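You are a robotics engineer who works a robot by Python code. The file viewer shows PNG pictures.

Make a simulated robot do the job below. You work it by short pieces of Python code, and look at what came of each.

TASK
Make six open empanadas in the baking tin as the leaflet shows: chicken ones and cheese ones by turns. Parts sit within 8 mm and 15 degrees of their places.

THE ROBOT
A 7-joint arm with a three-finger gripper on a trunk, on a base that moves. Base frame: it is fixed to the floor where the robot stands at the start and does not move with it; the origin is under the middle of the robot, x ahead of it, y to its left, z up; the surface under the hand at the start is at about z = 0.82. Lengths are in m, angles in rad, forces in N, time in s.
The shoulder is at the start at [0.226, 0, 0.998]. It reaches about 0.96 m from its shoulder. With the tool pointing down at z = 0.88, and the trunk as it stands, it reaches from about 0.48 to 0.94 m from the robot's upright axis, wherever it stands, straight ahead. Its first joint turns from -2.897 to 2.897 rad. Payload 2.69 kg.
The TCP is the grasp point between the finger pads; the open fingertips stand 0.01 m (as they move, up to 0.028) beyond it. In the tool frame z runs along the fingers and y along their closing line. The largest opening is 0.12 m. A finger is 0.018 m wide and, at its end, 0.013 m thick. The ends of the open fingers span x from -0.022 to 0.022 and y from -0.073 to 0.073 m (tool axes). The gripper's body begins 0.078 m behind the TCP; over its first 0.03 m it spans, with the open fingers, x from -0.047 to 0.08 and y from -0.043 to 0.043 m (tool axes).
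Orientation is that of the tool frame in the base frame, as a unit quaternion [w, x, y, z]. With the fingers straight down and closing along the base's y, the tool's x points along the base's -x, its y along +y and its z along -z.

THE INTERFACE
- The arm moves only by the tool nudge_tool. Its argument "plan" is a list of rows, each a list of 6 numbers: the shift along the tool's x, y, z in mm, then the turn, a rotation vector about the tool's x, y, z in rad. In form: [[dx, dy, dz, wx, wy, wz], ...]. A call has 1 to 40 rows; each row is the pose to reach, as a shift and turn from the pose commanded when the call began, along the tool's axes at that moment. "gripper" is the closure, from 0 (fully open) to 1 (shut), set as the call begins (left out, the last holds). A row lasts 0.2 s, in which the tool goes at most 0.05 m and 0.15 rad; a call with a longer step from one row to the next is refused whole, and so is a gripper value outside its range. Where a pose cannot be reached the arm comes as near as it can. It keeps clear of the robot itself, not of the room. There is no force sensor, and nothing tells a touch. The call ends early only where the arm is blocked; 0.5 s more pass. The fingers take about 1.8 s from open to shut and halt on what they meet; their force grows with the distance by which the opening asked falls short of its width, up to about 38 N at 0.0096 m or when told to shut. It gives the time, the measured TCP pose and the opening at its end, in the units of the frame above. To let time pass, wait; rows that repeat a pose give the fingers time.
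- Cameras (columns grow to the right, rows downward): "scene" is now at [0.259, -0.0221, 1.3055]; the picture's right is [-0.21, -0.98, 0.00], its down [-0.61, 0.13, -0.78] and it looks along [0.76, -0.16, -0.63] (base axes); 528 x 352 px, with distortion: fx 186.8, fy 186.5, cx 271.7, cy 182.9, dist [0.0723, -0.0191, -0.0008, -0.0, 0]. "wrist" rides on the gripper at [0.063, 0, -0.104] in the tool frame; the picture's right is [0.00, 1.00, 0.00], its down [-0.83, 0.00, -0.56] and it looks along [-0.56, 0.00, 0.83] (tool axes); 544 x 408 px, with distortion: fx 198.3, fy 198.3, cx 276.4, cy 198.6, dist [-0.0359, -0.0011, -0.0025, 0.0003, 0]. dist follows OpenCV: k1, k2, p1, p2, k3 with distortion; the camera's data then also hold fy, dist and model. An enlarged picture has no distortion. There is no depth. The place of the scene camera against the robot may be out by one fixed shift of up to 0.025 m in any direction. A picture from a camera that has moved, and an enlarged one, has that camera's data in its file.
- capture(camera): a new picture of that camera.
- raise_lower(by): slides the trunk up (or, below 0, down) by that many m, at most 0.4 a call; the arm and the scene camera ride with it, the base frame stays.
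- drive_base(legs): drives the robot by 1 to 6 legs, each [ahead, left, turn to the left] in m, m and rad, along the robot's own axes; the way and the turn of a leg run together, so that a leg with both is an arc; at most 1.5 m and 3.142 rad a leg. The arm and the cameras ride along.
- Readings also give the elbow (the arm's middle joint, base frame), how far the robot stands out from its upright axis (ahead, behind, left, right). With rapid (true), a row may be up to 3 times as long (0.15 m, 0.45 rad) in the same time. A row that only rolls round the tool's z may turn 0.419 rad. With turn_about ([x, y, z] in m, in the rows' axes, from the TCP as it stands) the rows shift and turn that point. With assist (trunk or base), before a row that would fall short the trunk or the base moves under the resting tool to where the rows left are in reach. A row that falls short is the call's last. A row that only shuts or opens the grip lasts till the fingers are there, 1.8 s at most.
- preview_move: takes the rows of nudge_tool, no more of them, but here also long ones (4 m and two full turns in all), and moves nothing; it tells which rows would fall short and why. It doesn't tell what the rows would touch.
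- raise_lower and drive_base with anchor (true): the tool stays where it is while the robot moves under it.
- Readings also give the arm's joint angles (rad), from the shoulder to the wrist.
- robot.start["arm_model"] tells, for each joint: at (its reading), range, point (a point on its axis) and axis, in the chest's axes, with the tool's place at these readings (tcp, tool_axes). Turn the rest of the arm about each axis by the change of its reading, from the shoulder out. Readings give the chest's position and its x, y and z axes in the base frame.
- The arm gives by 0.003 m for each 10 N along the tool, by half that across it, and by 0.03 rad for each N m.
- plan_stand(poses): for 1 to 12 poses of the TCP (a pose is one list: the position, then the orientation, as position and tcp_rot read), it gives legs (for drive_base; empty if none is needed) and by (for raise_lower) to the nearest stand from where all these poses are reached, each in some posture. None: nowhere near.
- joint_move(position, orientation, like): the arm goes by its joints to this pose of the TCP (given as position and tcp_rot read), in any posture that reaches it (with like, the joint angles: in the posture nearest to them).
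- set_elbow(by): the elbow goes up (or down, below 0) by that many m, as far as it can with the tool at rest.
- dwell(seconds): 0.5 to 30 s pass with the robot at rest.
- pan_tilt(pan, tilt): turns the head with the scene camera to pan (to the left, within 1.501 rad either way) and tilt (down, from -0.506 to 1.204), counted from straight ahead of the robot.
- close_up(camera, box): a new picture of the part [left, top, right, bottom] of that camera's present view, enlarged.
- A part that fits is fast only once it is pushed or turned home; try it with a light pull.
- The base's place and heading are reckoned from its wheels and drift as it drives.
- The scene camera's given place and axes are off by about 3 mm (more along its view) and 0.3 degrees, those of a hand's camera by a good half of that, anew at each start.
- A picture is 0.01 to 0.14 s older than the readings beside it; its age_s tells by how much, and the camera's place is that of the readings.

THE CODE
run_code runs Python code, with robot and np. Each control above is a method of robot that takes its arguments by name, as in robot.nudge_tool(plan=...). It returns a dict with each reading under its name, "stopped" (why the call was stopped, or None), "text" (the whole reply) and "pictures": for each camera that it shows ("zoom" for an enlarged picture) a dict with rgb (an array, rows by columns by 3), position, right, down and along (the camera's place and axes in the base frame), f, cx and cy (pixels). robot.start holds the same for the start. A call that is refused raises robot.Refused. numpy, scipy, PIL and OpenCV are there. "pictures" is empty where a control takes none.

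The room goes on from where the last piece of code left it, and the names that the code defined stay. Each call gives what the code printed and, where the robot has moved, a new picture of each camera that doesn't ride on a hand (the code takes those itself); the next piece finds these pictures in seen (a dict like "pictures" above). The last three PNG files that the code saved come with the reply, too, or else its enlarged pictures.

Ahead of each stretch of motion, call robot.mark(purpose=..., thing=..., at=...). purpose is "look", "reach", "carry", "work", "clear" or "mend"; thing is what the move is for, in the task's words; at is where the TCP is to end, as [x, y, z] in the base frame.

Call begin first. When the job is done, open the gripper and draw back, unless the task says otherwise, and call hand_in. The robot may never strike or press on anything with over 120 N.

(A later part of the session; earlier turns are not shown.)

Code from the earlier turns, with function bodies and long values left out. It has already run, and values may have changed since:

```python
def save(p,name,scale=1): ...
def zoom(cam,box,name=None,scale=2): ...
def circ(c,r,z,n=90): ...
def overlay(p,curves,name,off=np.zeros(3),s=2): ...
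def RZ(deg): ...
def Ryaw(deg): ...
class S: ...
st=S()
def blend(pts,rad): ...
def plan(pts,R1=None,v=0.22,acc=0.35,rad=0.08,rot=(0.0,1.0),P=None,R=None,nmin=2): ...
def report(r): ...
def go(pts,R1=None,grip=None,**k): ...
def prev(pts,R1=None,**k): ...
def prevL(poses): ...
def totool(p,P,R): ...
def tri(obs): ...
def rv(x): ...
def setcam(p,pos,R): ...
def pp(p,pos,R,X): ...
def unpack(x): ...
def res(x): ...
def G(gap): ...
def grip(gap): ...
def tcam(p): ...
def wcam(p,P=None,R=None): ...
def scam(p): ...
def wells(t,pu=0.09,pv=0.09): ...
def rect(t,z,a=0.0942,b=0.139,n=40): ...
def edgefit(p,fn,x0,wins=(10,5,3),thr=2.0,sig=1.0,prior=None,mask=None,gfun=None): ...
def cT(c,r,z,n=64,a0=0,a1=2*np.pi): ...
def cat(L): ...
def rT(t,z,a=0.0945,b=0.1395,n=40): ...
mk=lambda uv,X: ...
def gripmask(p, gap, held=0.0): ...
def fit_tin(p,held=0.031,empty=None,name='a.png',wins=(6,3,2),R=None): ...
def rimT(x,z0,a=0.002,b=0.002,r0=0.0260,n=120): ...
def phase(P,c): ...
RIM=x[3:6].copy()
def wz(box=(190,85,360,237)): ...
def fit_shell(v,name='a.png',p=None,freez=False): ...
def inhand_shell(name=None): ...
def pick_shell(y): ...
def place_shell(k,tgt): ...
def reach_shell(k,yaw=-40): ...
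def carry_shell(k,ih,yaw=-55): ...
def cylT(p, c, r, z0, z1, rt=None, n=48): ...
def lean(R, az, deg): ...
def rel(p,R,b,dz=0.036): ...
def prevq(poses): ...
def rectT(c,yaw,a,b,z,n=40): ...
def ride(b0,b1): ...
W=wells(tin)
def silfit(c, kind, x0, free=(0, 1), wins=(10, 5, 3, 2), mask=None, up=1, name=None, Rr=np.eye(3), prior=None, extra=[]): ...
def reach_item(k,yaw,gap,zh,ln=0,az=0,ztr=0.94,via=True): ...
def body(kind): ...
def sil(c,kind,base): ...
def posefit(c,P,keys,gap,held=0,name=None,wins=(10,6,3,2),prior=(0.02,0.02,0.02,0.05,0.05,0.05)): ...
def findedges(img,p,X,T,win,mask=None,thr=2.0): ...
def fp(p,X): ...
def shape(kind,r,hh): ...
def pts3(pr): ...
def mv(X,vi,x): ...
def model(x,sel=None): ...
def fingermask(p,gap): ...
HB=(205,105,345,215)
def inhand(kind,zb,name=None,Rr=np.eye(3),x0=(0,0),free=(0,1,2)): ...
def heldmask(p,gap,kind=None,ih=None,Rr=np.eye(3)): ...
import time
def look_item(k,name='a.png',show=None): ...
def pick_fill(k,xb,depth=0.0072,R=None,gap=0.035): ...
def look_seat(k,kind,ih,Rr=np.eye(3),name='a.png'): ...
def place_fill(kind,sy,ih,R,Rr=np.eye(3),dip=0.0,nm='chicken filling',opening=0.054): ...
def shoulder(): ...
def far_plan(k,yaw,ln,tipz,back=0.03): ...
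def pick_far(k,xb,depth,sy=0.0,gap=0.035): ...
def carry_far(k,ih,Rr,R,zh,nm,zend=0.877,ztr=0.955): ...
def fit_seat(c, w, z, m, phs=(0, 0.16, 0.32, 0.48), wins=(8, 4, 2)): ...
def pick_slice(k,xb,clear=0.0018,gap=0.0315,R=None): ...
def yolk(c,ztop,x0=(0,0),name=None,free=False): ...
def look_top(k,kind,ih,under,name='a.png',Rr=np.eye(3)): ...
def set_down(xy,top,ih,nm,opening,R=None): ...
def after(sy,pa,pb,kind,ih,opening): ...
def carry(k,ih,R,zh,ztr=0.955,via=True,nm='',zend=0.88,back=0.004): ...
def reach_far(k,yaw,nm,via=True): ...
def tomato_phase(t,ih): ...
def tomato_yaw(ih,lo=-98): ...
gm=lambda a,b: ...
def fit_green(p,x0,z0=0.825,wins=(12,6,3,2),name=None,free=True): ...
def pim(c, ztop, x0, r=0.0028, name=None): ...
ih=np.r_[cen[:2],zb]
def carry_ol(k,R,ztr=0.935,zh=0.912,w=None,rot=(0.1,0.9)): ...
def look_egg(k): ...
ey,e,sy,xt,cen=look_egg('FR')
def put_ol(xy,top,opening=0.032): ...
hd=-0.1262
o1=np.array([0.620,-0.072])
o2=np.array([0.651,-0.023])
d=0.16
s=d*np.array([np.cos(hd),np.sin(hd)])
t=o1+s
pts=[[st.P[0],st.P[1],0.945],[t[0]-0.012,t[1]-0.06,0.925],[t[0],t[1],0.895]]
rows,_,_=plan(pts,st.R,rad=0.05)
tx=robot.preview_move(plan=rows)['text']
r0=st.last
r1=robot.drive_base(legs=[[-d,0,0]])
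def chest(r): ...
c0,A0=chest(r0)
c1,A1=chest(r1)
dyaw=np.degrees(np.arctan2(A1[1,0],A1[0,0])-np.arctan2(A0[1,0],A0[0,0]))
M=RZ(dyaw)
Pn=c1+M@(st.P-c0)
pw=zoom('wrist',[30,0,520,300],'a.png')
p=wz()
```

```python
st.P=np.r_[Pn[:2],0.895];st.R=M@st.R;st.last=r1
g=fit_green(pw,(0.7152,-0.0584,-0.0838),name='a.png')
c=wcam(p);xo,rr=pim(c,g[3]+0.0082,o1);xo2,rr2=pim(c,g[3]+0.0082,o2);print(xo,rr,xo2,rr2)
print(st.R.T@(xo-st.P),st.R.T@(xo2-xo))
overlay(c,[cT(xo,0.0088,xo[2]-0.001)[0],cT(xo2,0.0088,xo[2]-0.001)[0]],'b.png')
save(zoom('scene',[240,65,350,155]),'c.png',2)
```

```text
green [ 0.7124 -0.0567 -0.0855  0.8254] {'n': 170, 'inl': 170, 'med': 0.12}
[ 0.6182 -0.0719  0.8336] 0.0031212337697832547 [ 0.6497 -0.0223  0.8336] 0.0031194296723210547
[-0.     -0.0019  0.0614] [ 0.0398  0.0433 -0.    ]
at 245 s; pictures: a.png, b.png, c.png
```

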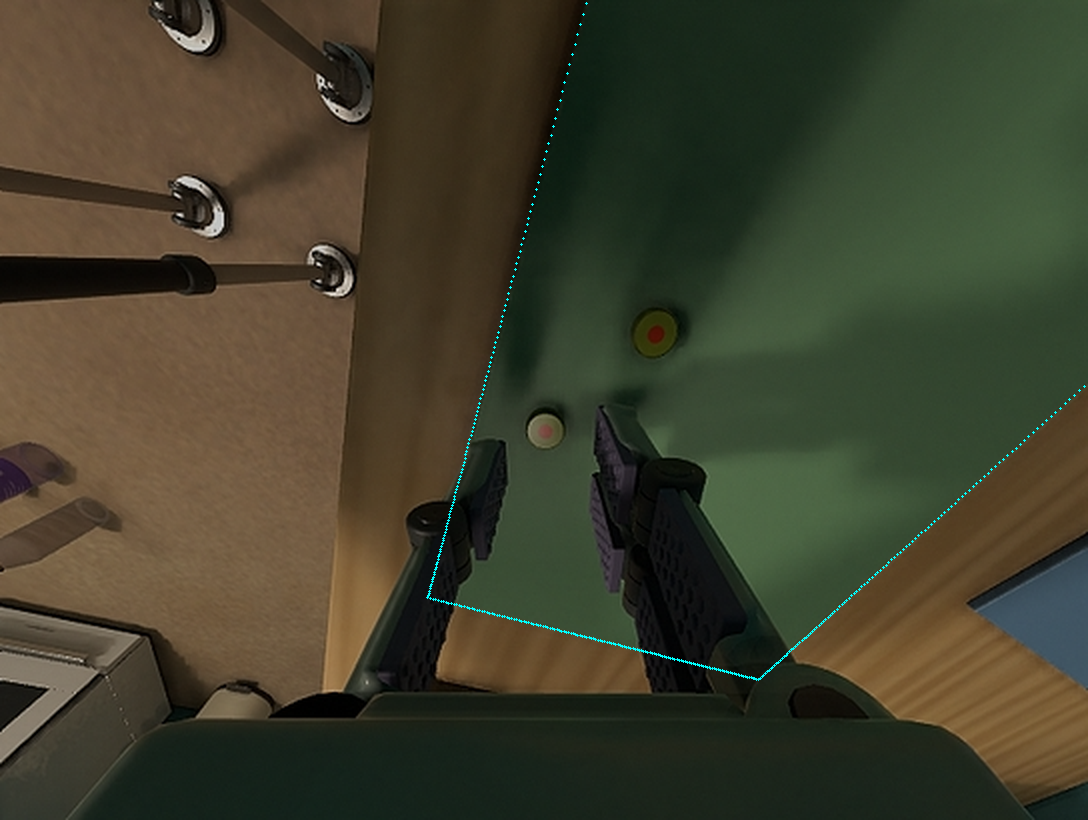

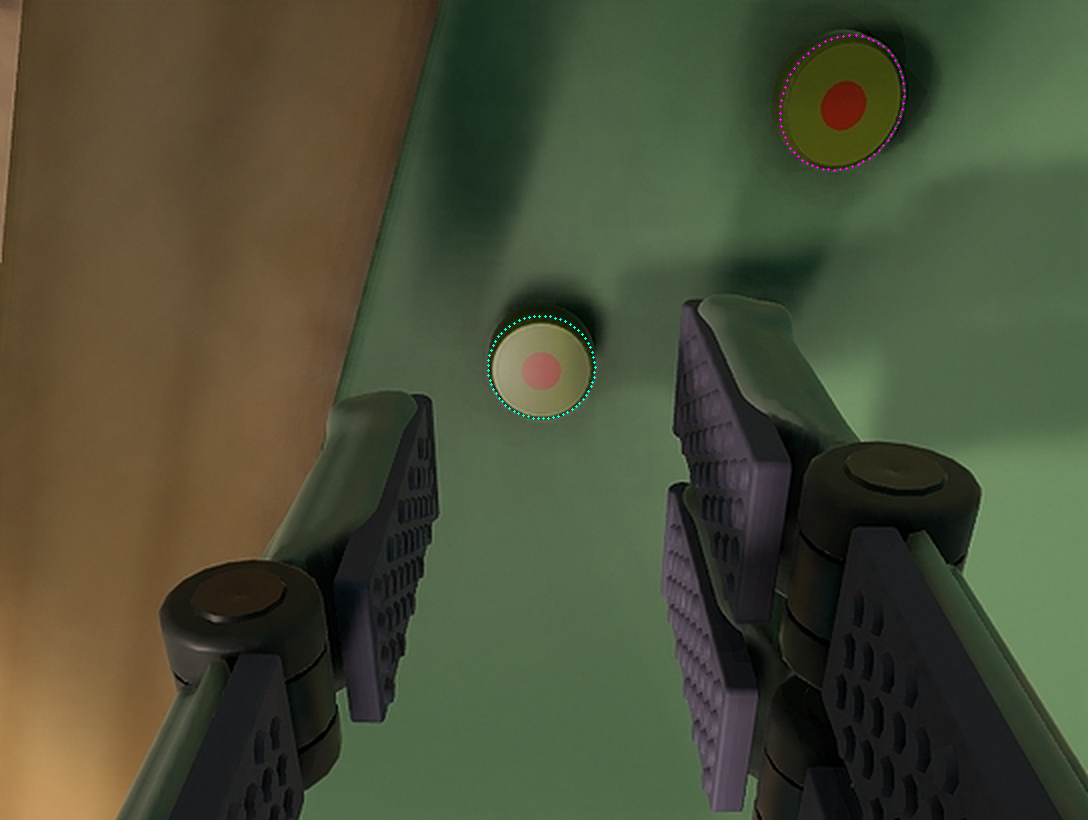

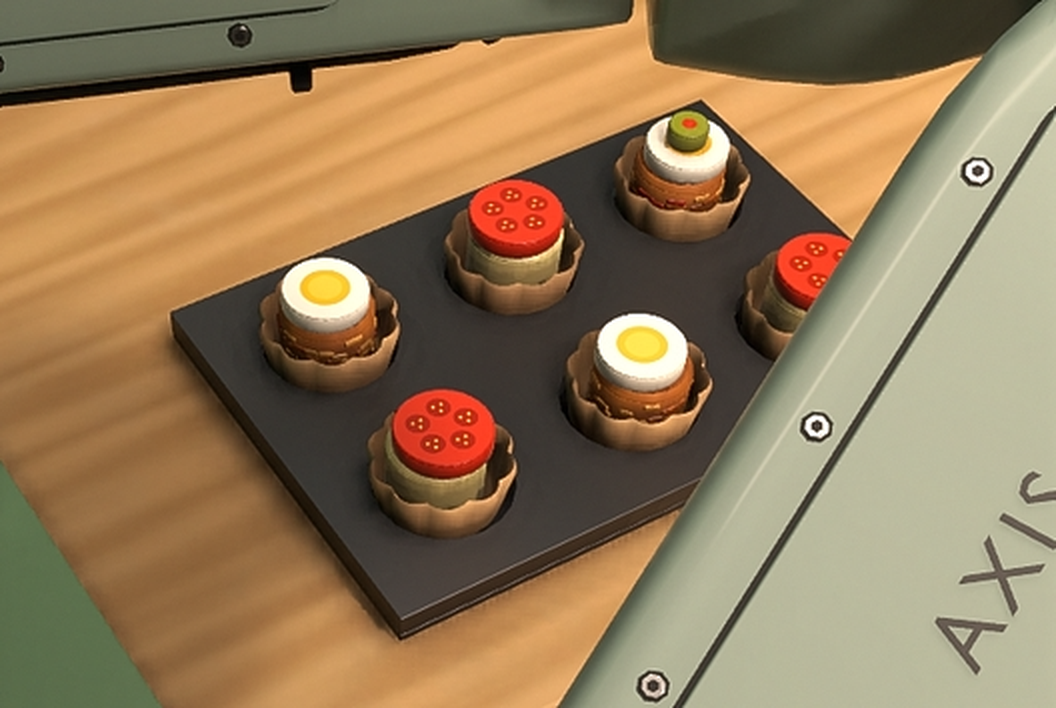

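```python
sh=np.array([0.0025,-0.001,0]);st.P=st.P+sh;xo=xo+sh;xo2=xo2+sh;g[:2]+=sh[:2]
def down_ol(xo,g,clear=0.0015):
    t=np.r_[xo[:2],g[3]+0.028+clear]
    go([[t[0],t[1],st.P[2]-0.012],t],v=0.08,acc=0.13);time.sleep(0.3)
    pw=zoom('wrist',[30,0,520,300]);g2=fit_green(pw,g[:3],g[3],wins=(8,4,2));zb=st.P[2]-g2[3];print('tips over board',zb-0.028)
    p=wz(HB);cen,rr=pim(tcam(p),zb-0.008,(0,0));print(cen,rr);save(p,'a.png',2)
    return zb,cen
def close_ol(zb):
    grip(0.012);time.sleep(0.3)
    p=wz(HB);cen,rr=pim(tcam(p),zb-0.008,(0,0));print(cen,rr);save(p,'b.png',2)
    return np.r_[cen[:2],zb],rr
zb,cen=down_ol(xo,g)
if 0.0285<zb<0.0315 and abs(cen[0])<0.002 and abs(cen[1])<0.004: ih,rr0=close_ol(zb)
```

```text
t 246.7 stop None P [ 0.6213 -0.0712  0.8557] err mm [0.5933 1.7453 0.829 ] rot err [-0.0012 -0.0016 -0.0043] gap 0.0323 
  q [1.237, 1.864, -1.503, 2.356, -1.316, 1.414, -0.846] elbow [0.3966, -0.3496, 1.1414] chest [0.189, -0.0067, 1.0347]
green [ 0.7142 -0.0574 -0.085   0.8246] {'n': 122, 'inl': 122, 'med': 0.02}
tips over board 0.002259277775842252
[ 0.0004 -0.0007  0.0223] 0.0031723048905038733
t 247.5 stop None P [ 0.6213 -0.0712  0.8557] err mm [0.5933 1.7453 0.829 ] rot err [-0.0016  0.0012 -0.0043] gap 0.0171 
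  q [1.236, 1.864, -1.503, 2.356, -1.316, 1.414, -0.846] elbow [0.3966, -0.3496, 1.1414] chest [0.1891, -0.0067, 1.0347]
[0.0003 0.0003 0.0223] 0.0031773198492482573
at 248 s; pictures: scene, a.png, b.png
```

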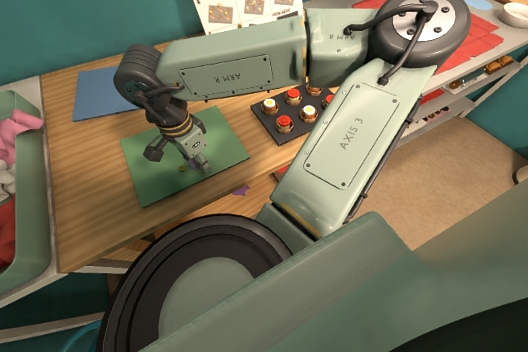

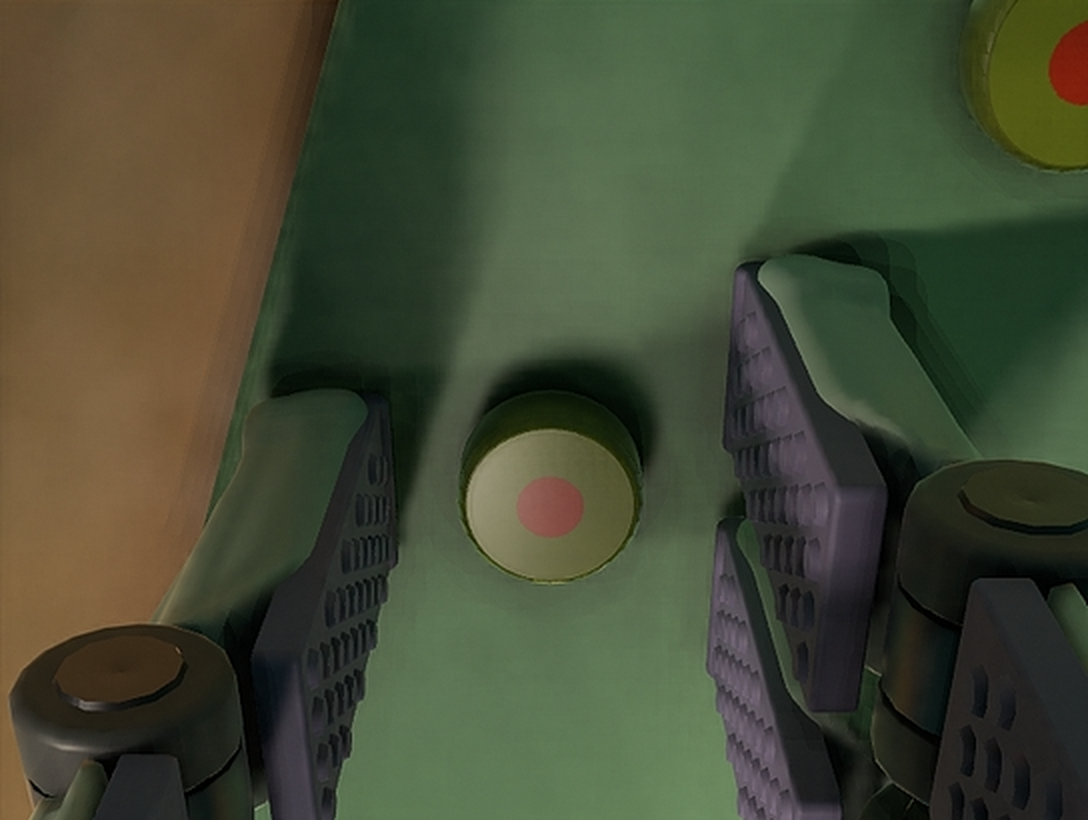

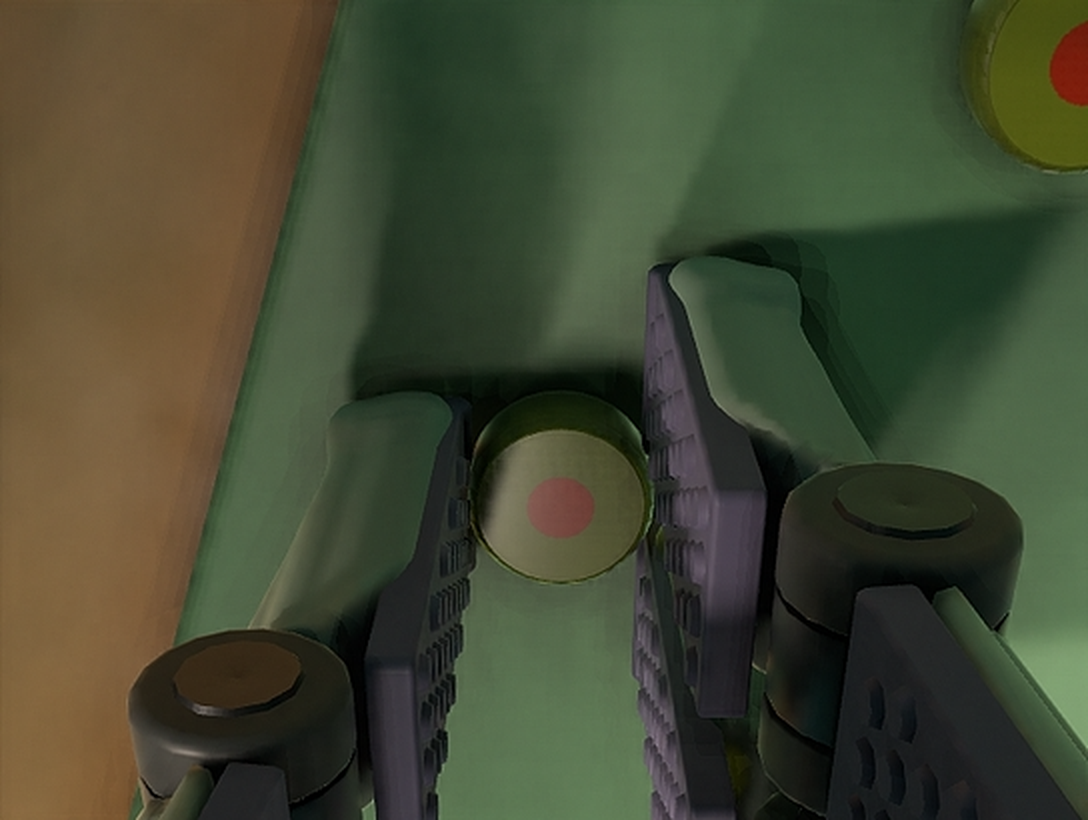

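```python
carry_ol('NM',st.R)
ey,e,sy,xt,cen=look_egg('NM')
```

```text
t 250.6 stop None P [ 0.5955 -0.4358  0.9142] err mm [-2.1346  2.4122  2.2   ] rot err [-0.0016  0.0012 -0.0043] gap 0.0171 
  q [1.674, 1.731, -1.415, 1.696, -1.391, 1.703, -1.909] elbow [0.2402, -0.3737, 1.0949] chest [0.1898, -0.0076, 1.0327]
tin [ 0.6457 -0.4432 -0.0937  0.8298] -5.37 {'n': 121, 'inl': 121, 'med': 0.23}
shell [ 0.5998 -0.4413  0.4391] {'n': 39, 'inl': 30, 'med': 0.45} off well mm [-1.092  -2.2968] free z [ 0.6    -0.4423  0.4453  0.8389] rim over tin 0.009091390423872414
egg [ 0.6006 -0.4419  0.8508  1.    ] {'n': 24, 'inl': 19, 'med': 0.45} off shell mm [ 0.8081 -0.5639]
yolk [ 0.6006 -0.4392] {'n': 23, 'inl': 23, 'med': 0.18} off shell mm [0.7827 2.0828] off well [-0.3093 -0.214 ]
in hand [0.0002 0.0003 0.0223] 0.003593889591859389 was [0.0003 0.0003 0.0303] 0.0031773198492482573
at 251 s; pictures: scene, b.png, a.png
```

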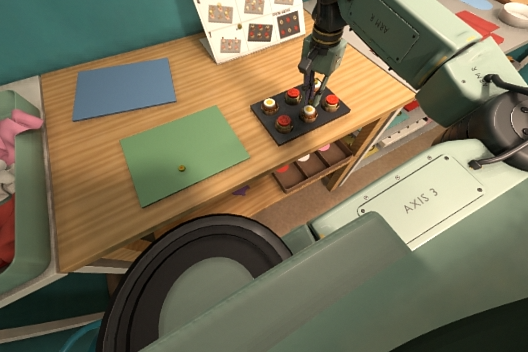

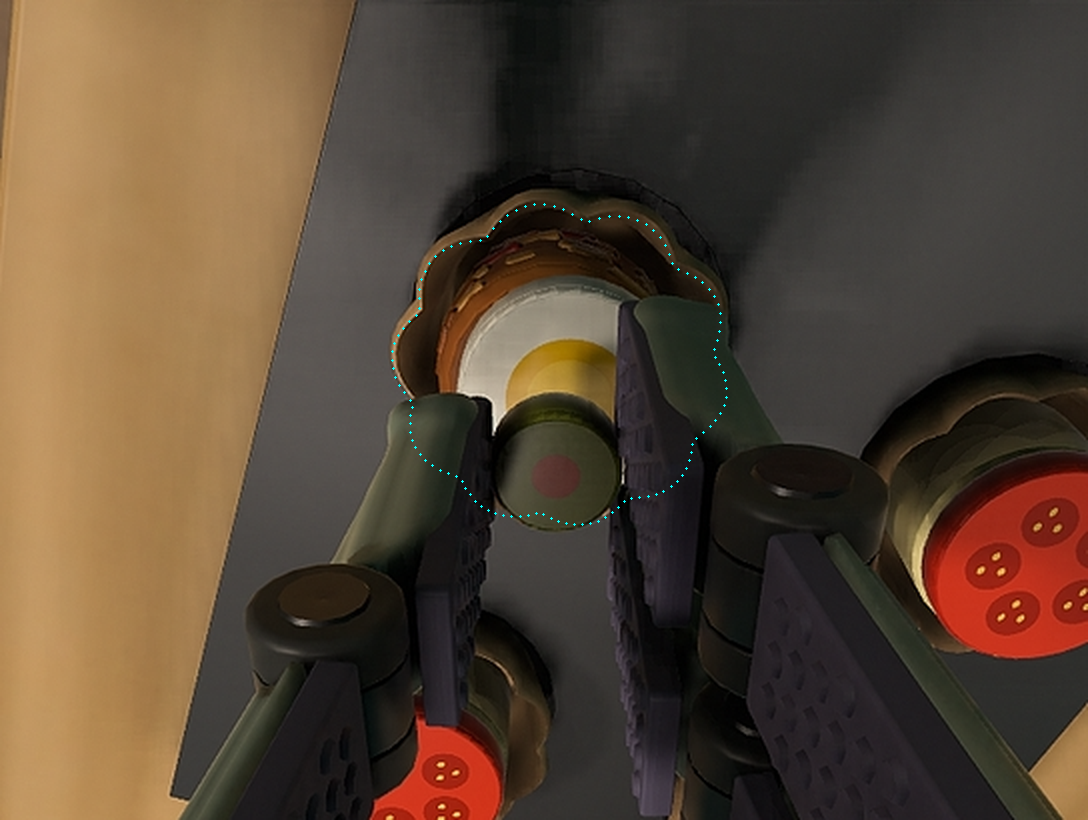

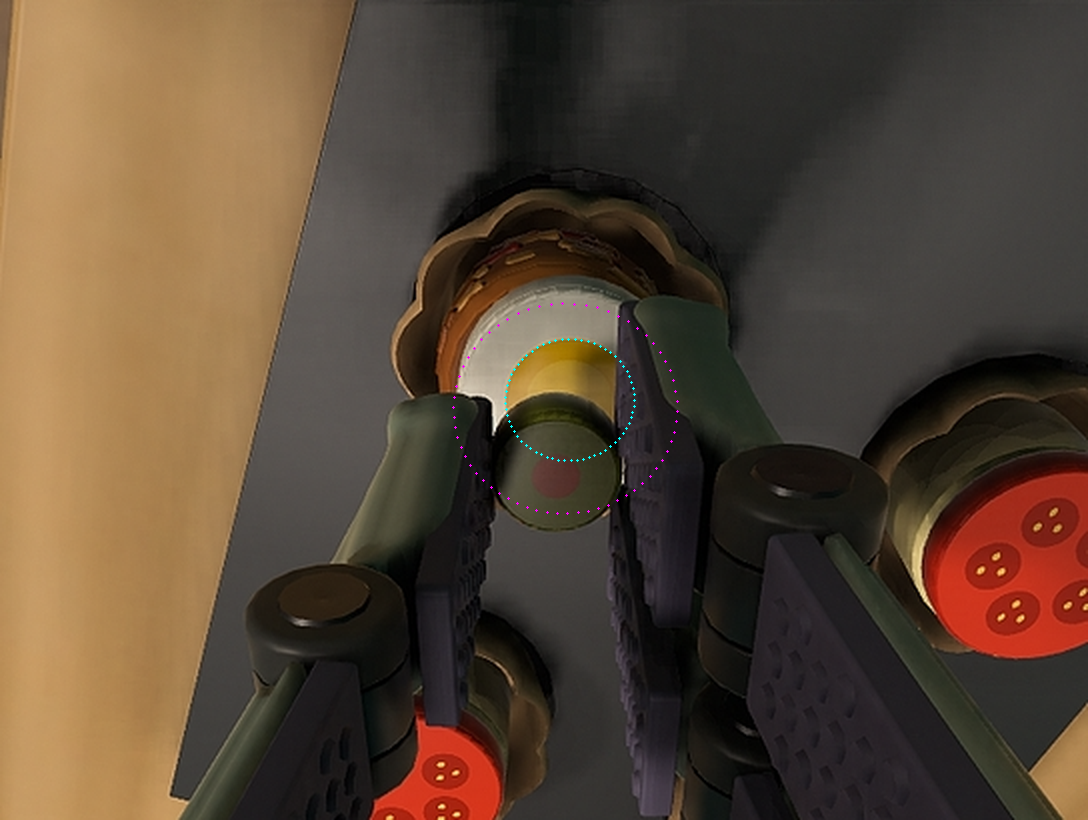

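```python
sy=np.r_[wells(xt[:3])['NM']+[-0.0015,-0.0005],sy[2],0.8465]
put_ol((0.5995,-0.4393),0.8603)
```

```text
t 252.0 stop None P [ 0.598  -0.4393  0.8916] err mm [-1.2494  0.3907  1.0407] rot err [ 0.      0.     -0.0043] gap 0.0171 
  q [1.669, 1.703, -1.449, 1.7, -1.422, 1.676, -1.908] elbow [0.2469, -0.3775, 1.0838] chest [0.1898, -0.0075, 1.0327]
t 252.8 stop None P [ 0.598  -0.4393  0.8915] err mm [-1.2494  0.3907  0.9407] rot err [ 0.      0.     -0.0043] gap 0.0324 
  q [1.669, 1.703, -1.449, 1.7, -1.422, 1.676, -1.908] elbow [0.2469, -0.3775, 1.0838] chest [0.1898, -0.0075, 1.0327]
olive in tool frame before/after [0.0003 0.0003 0.0223] [0.0011 0.0005 0.0223] 0.0032022687287325737 0.0031499833291561683
shell [ 0.5984 -0.4403  0.451   0.845 ] {'n': 66, 'inl': 66, 'med': 0.14} olive off shell mm [1.16   1.5128] base over egg at release mm 0.7677997099721622
at 253 s; pictures: scene, a.png, b.png
```

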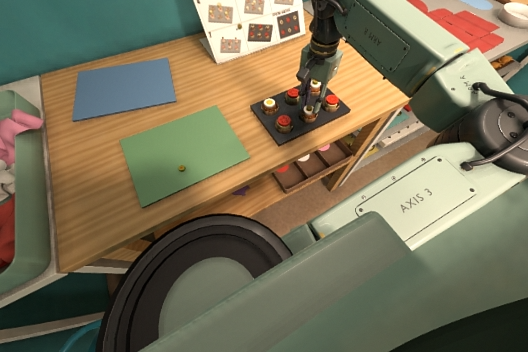

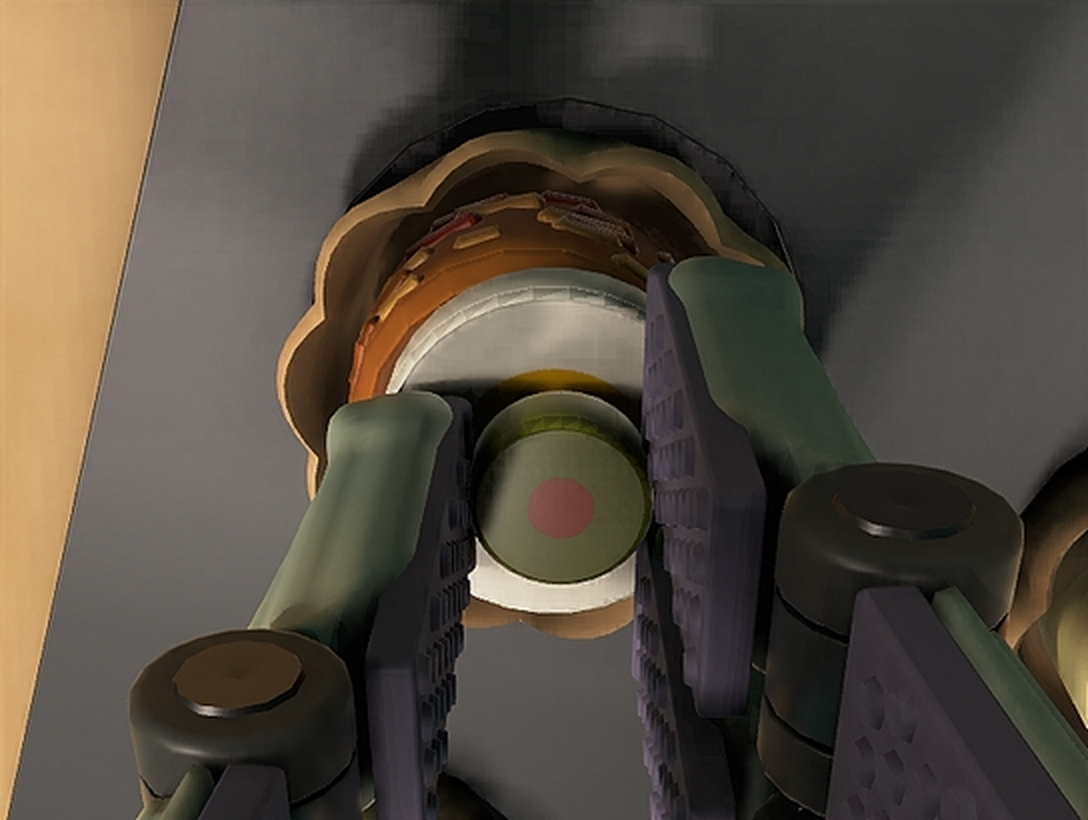

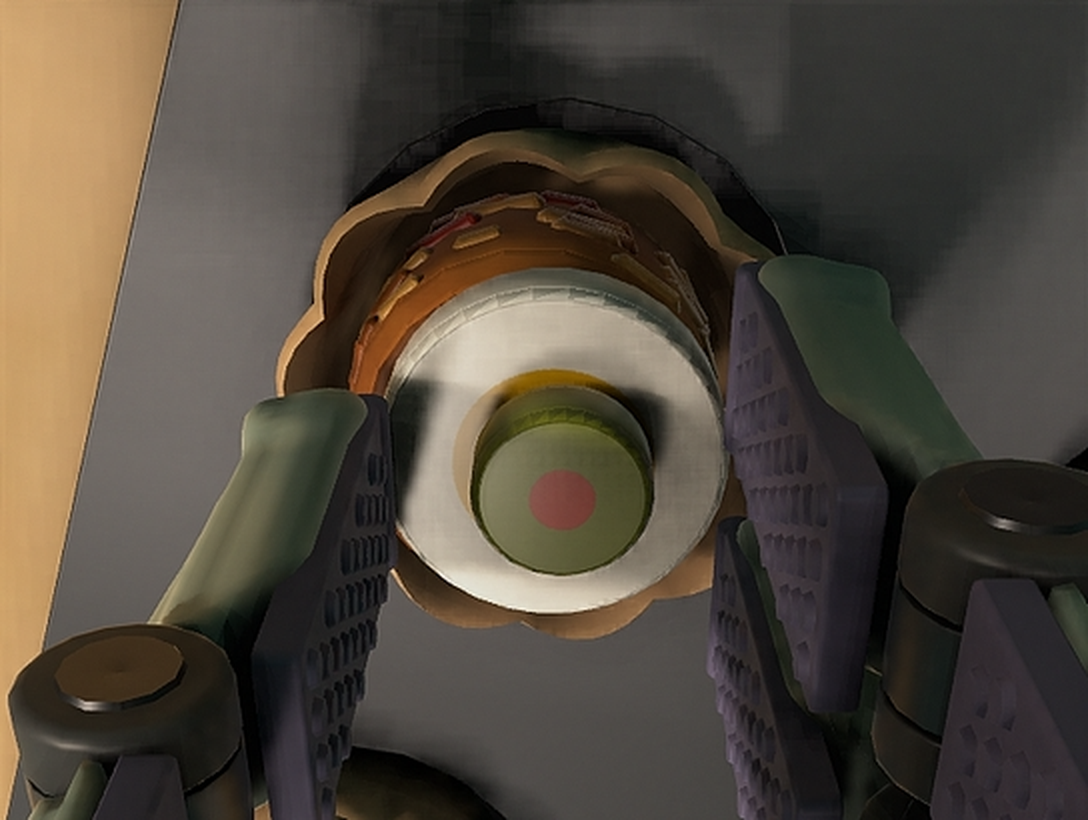

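```python
t=xo2[:2]+[-0.0005,0.0003]
robot.mark(purpose='reach',thing='olive',at=[t[0],t[1],0.855])
pts=[[st.P[0],st.P[1],0.943],[t[0],t[1],0.93],[t[0],t[1],0.882]]
rows,_,_=plan(pts,st.R,rad=0.05);tx=robot.preview_move(plan=rows)['text'];assert tx.startswith('every'),tx
go(pts,rad=0.05);time.sleep(0.5)
pw=zoom('wrist',[30,0,520,300]);p=wz()
g=fit_green(pw,(0.7148,-0.058,-0.085),name='a.png')
c=wcam(p);xo,rr=pim(c,g[3]+0.0082,t);print(xo,rr,st.R.T@(xo-st.P))
overlay(c,[cT(xo,0.0088,xo[2]-0.001)[0]],'b.png')
```

```text
t 256.2 stop None P [ 0.6525 -0.0235  0.8821] err mm [ 0.7507 -0.5104  0.1   ] rot err [-0.0016  0.0012 -0.0043] gap 0.0324 
  q [1.047, 1.854, -1.443, 2.253, -1.272, 1.491, -0.744] elbow [0.4585, -0.3243, 1.1367] chest [0.1913, -0.0078, 1.0313]
green [ 0.715  -0.0566 -0.0833  0.826 ] {'n': 225, 'inl': 225, 'med': 0.02}
[ 0.6518 -0.0223  0.8342] 0.0031657535288909964 [0.0007 0.0002 0.0478]
at 256 s; pictures: scene, a.png, b.png
```

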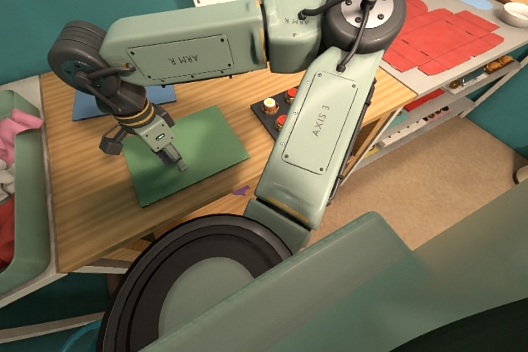

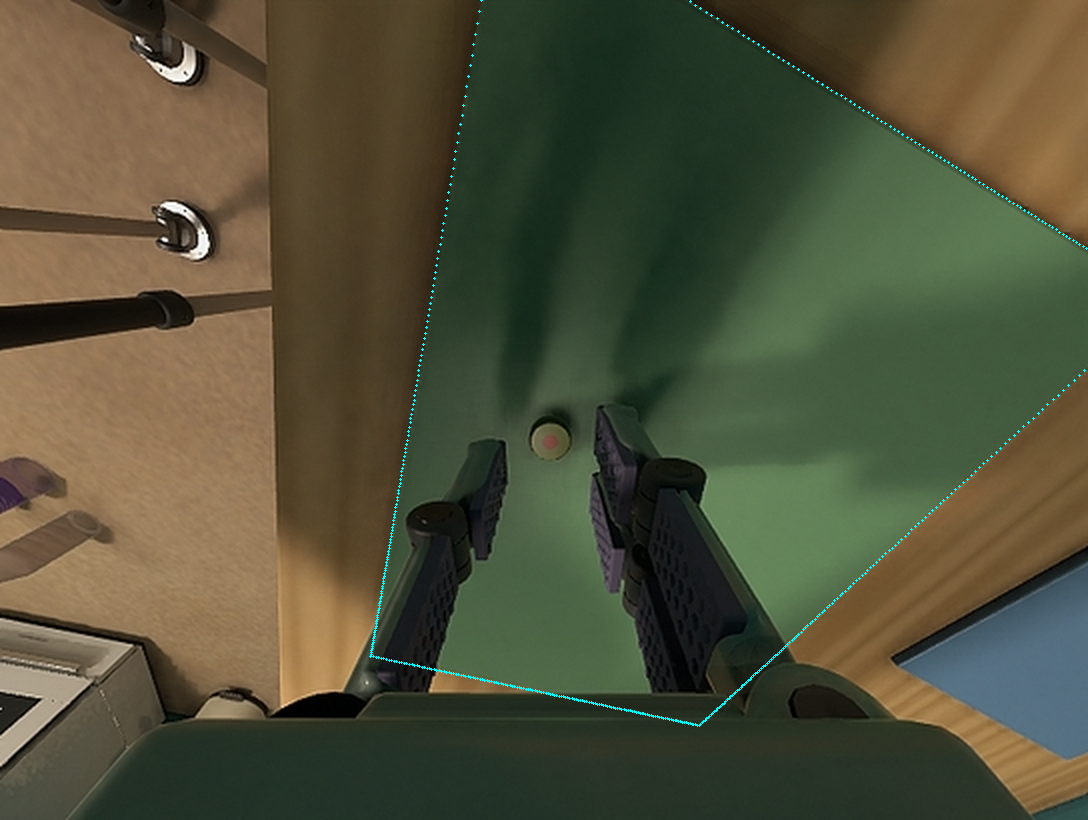

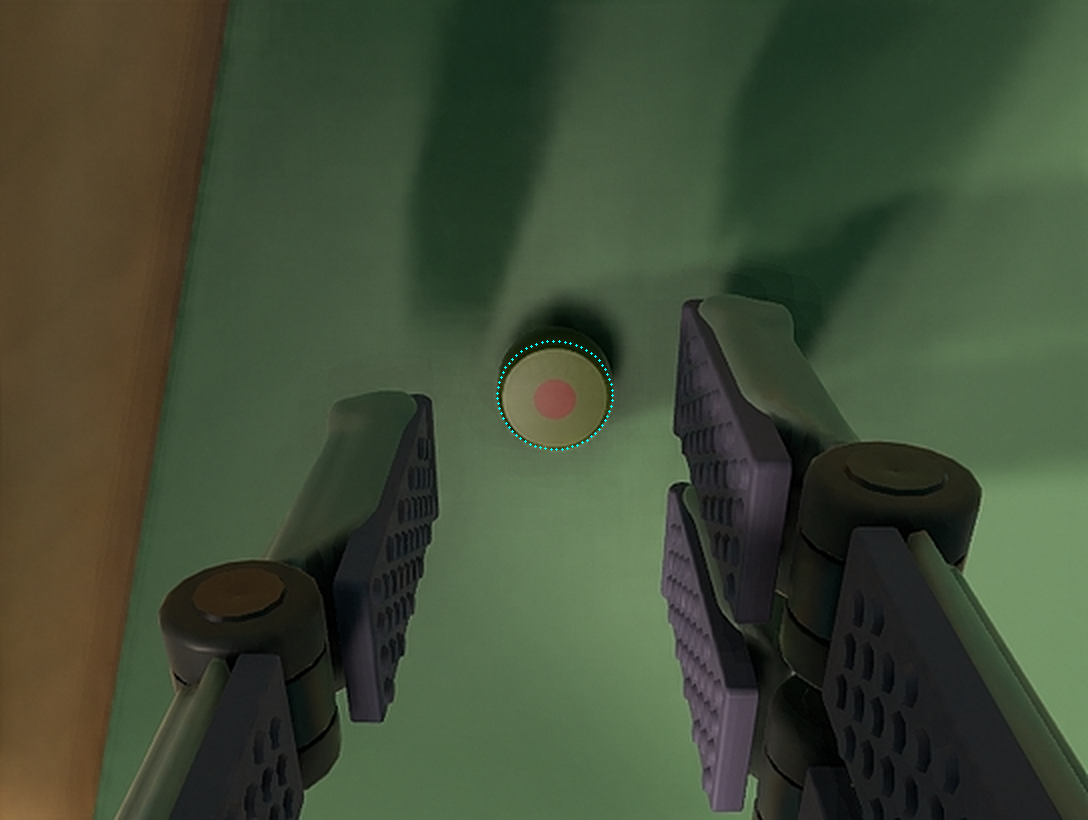

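```python
zb,cen=down_ol(xo+[-0.0004,-0.0003,0],g,clear=0.0011)
if 0.0285<zb<0.0315 and abs(cen[0])<0.002 and abs(cen[1])<0.004: ih,rr0=close_ol(zb)
```

```text
t 257.5 stop None P [ 0.6526 -0.0215  0.856 ] err mm [1.1923 1.0768 0.8739] rot err [-0.0016  0.0012 -0.0043] gap 0.0324 
  q [1.037, 1.827, -1.508, 2.271, -1.333, 1.456, -0.726] elbow [0.4596, -0.327, 1.1235] chest [0.1912, -0.0079, 1.0313]
green [ 0.7148 -0.0574 -0.0836  0.8248] {'n': 163, 'inl': 163, 'med': 0.02}
tips over board 0.0023051331112970107
[-0.0007  0.0001  0.0223] 0.0031788383719380843
t 258.3 stop None P [ 0.6526 -0.0215  0.856 ] err mm [1.1923 1.0768 0.8739] rot err [ 0.      0.     -0.0043] gap 0.0173 
  q [1.037, 1.827, -1.508, 2.271, -1.333, 1.456, -0.726] elbow [0.4596, -0.327, 1.1235] chest [0.1913, -0.0078, 1.0312]
[-0.001   0.0004  0.0223] 0.003182928992704398
at 258 s; pictures: scene, a.png, b.png
```

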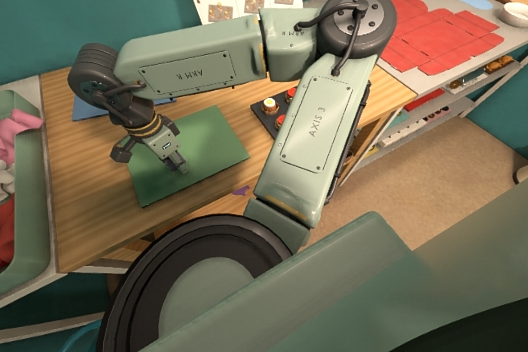

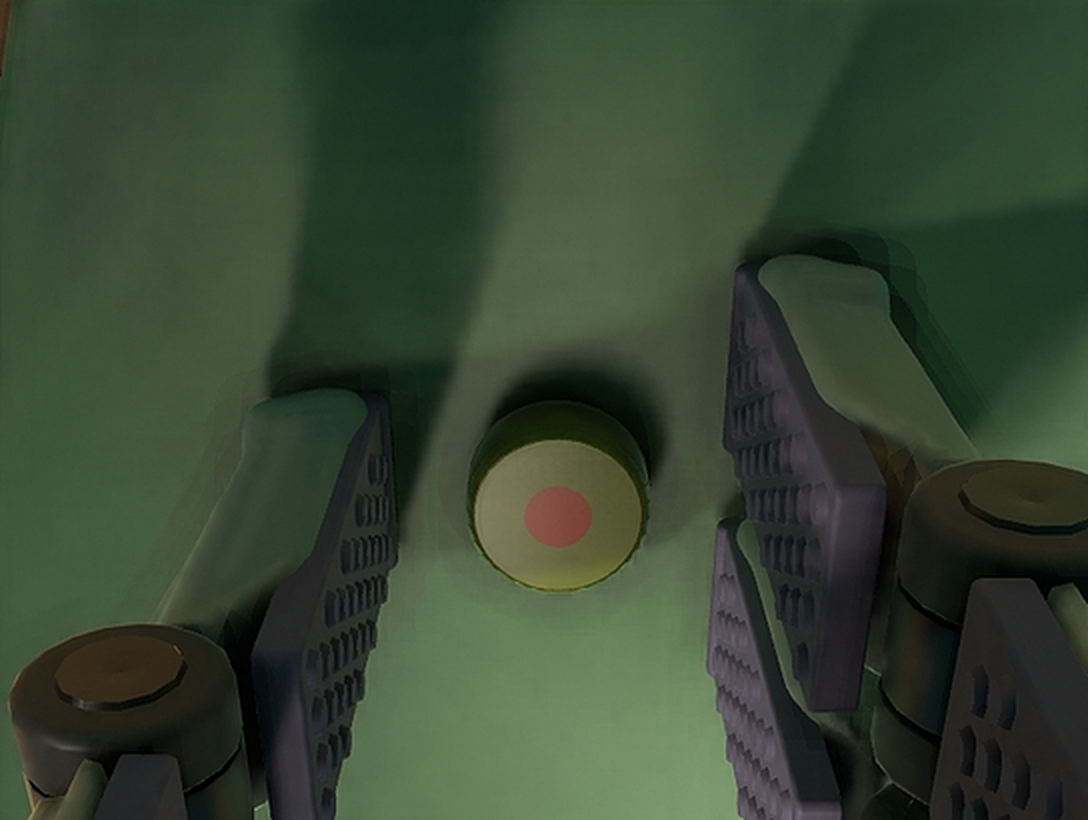

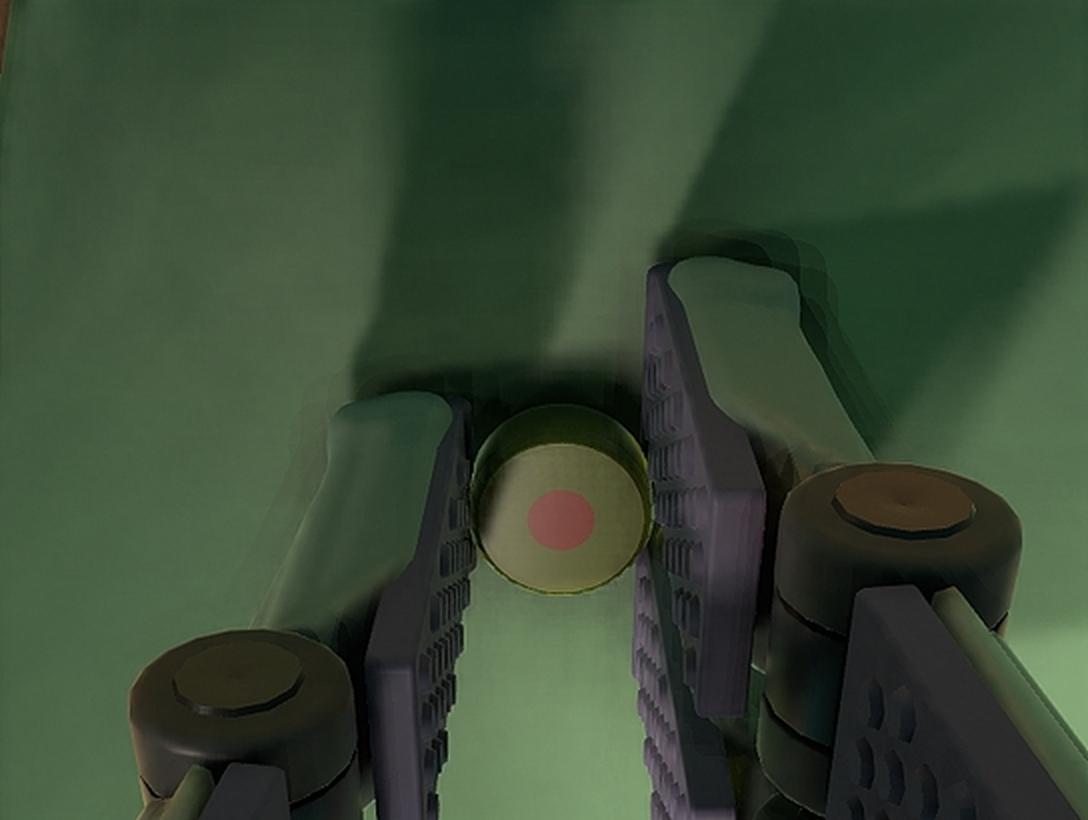

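```python
carry_ol('FL',st.R,w=W['FL']+[0.0012,-0.0007])
ey,e,sy,xt,cen=look_egg('FL')
```

```text
t 261.2 stop None P [ 0.6942 -0.3552  0.9137] err mm [-2.0417  0.9557  1.7   ] rot err [-0.0016  0.0012 -0.0043] gap 0.0173 
  q [1.408, 1.733, -1.422, 1.662, -1.396, 1.702, -1.679] elbow [0.3394, -0.374, 1.0938] chest [0.1912, -0.0078, 1.0313]
tin [ 0.6447 -0.4441 -0.0918  0.8301] -5.26 {'n': 148, 'inl': 145, 'med': 0.24}
shell [ 0.6982 -0.3578  0.3996] {'n': 44, 'inl': 44, 'med': 0.21} off well mm [0.3838 0.7888] free z [ 0.6981 -0.3578  0.3952  0.845 ] rim over tin 0.014926756675874842
egg [ 0.6988 -0.3568  0.8511  1.    ] {'n': 30, 'inl': 30, 'med': 0.02} off shell mm [0.6104 1.0374]
yolk [ 0.6986 -0.3567] {'n': 26, 'inl': 26, 'med': 0.22} off shell mm [0.4871 1.1023] off well [0.8709 1.8911]
in hand [-0.001   0.0004  0.0223] 0.003191189709090054 was [-0.001   0.0004  0.0303] 0.003182928992704398
at 261 s; pictures: scene, b.png, a.png
```

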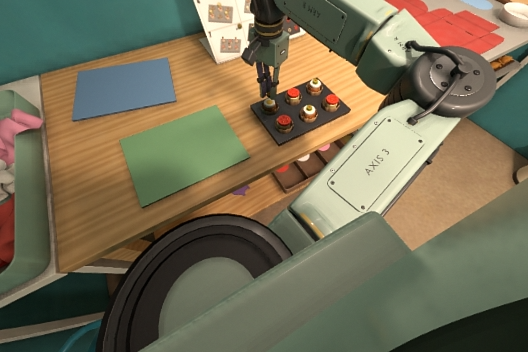

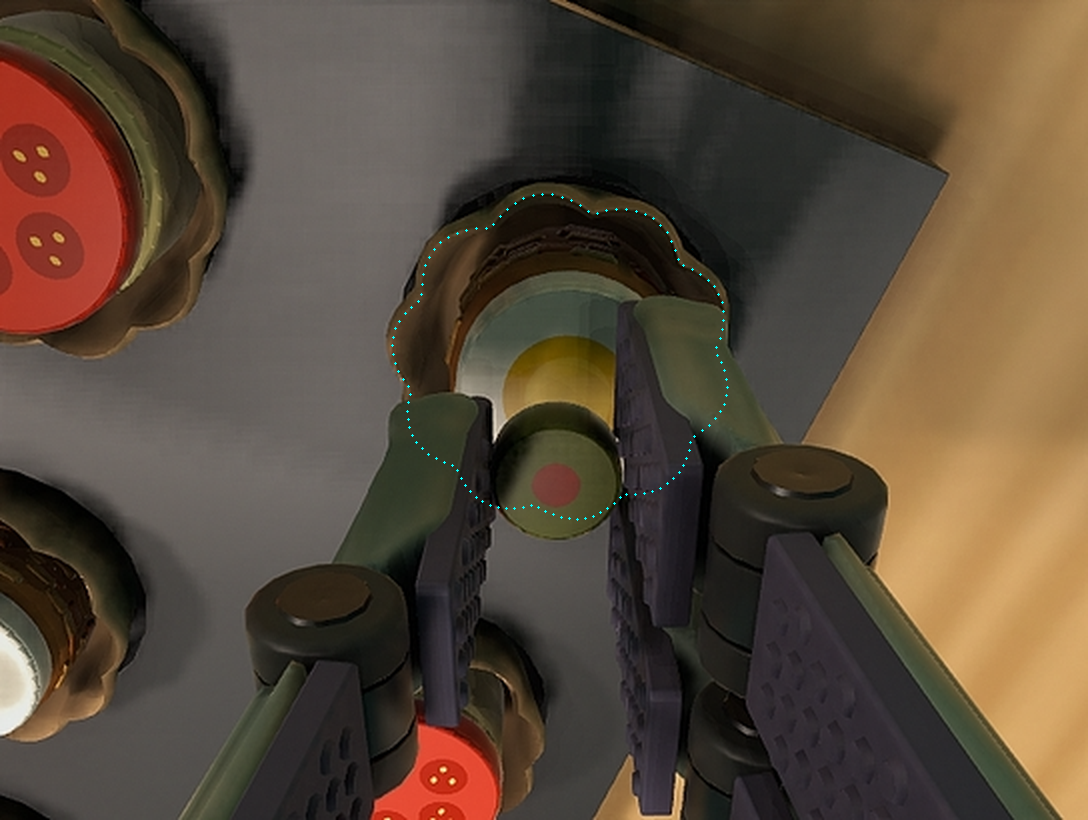

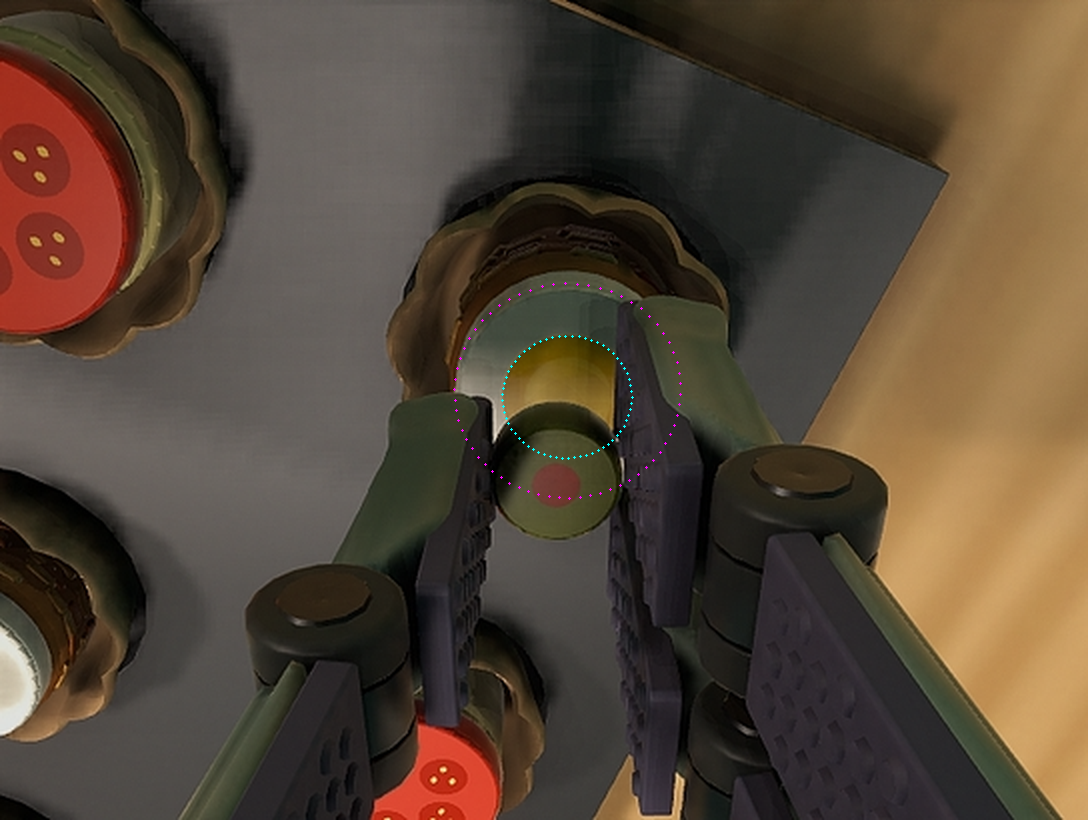

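```python
put_ol((0.6972,-0.3571),0.860,opening=0.036)
```

```text
t 262.4 stop None P [ 0.6958 -0.3545  0.8909] err mm [-0.77    1.7068  0.5949] rot err [ 0.      0.     -0.0043] gap 0.0173 
  q [1.41, 1.707, -1.45, 1.677, -1.422, 1.676, -1.674] elbow [0.3366, -0.3787, 1.0859] chest [0.1913, -0.0079, 1.0312]
t 263.2 stop None P [ 0.6957 -0.3546  0.8909] err mm [-0.87    1.6068  0.5949] rot err [ 0.      0.     -0.0043] gap 0.0364 
  q [1.41, 1.707, -1.45, 1.677, -1.422, 1.676, -1.674] elbow [0.3366, -0.3787, 1.0859] chest [0.1913, -0.0078, 1.0313]
olive in tool frame before/after [-0.001   0.0004  0.0223] [0.0002 0.0003 0.0223] 0.0031934400245397683 0.0031435424986290383
shell [ 0.6979 -0.3583  0.3964  0.8445] {'n': 70, 'inl': 70, 'med': 0.16} olive off shell mm [-1.011   1.8851] base over egg at release mm 0.9770253848968135
at 263 s; pictures: scene, a.png, b.png
```

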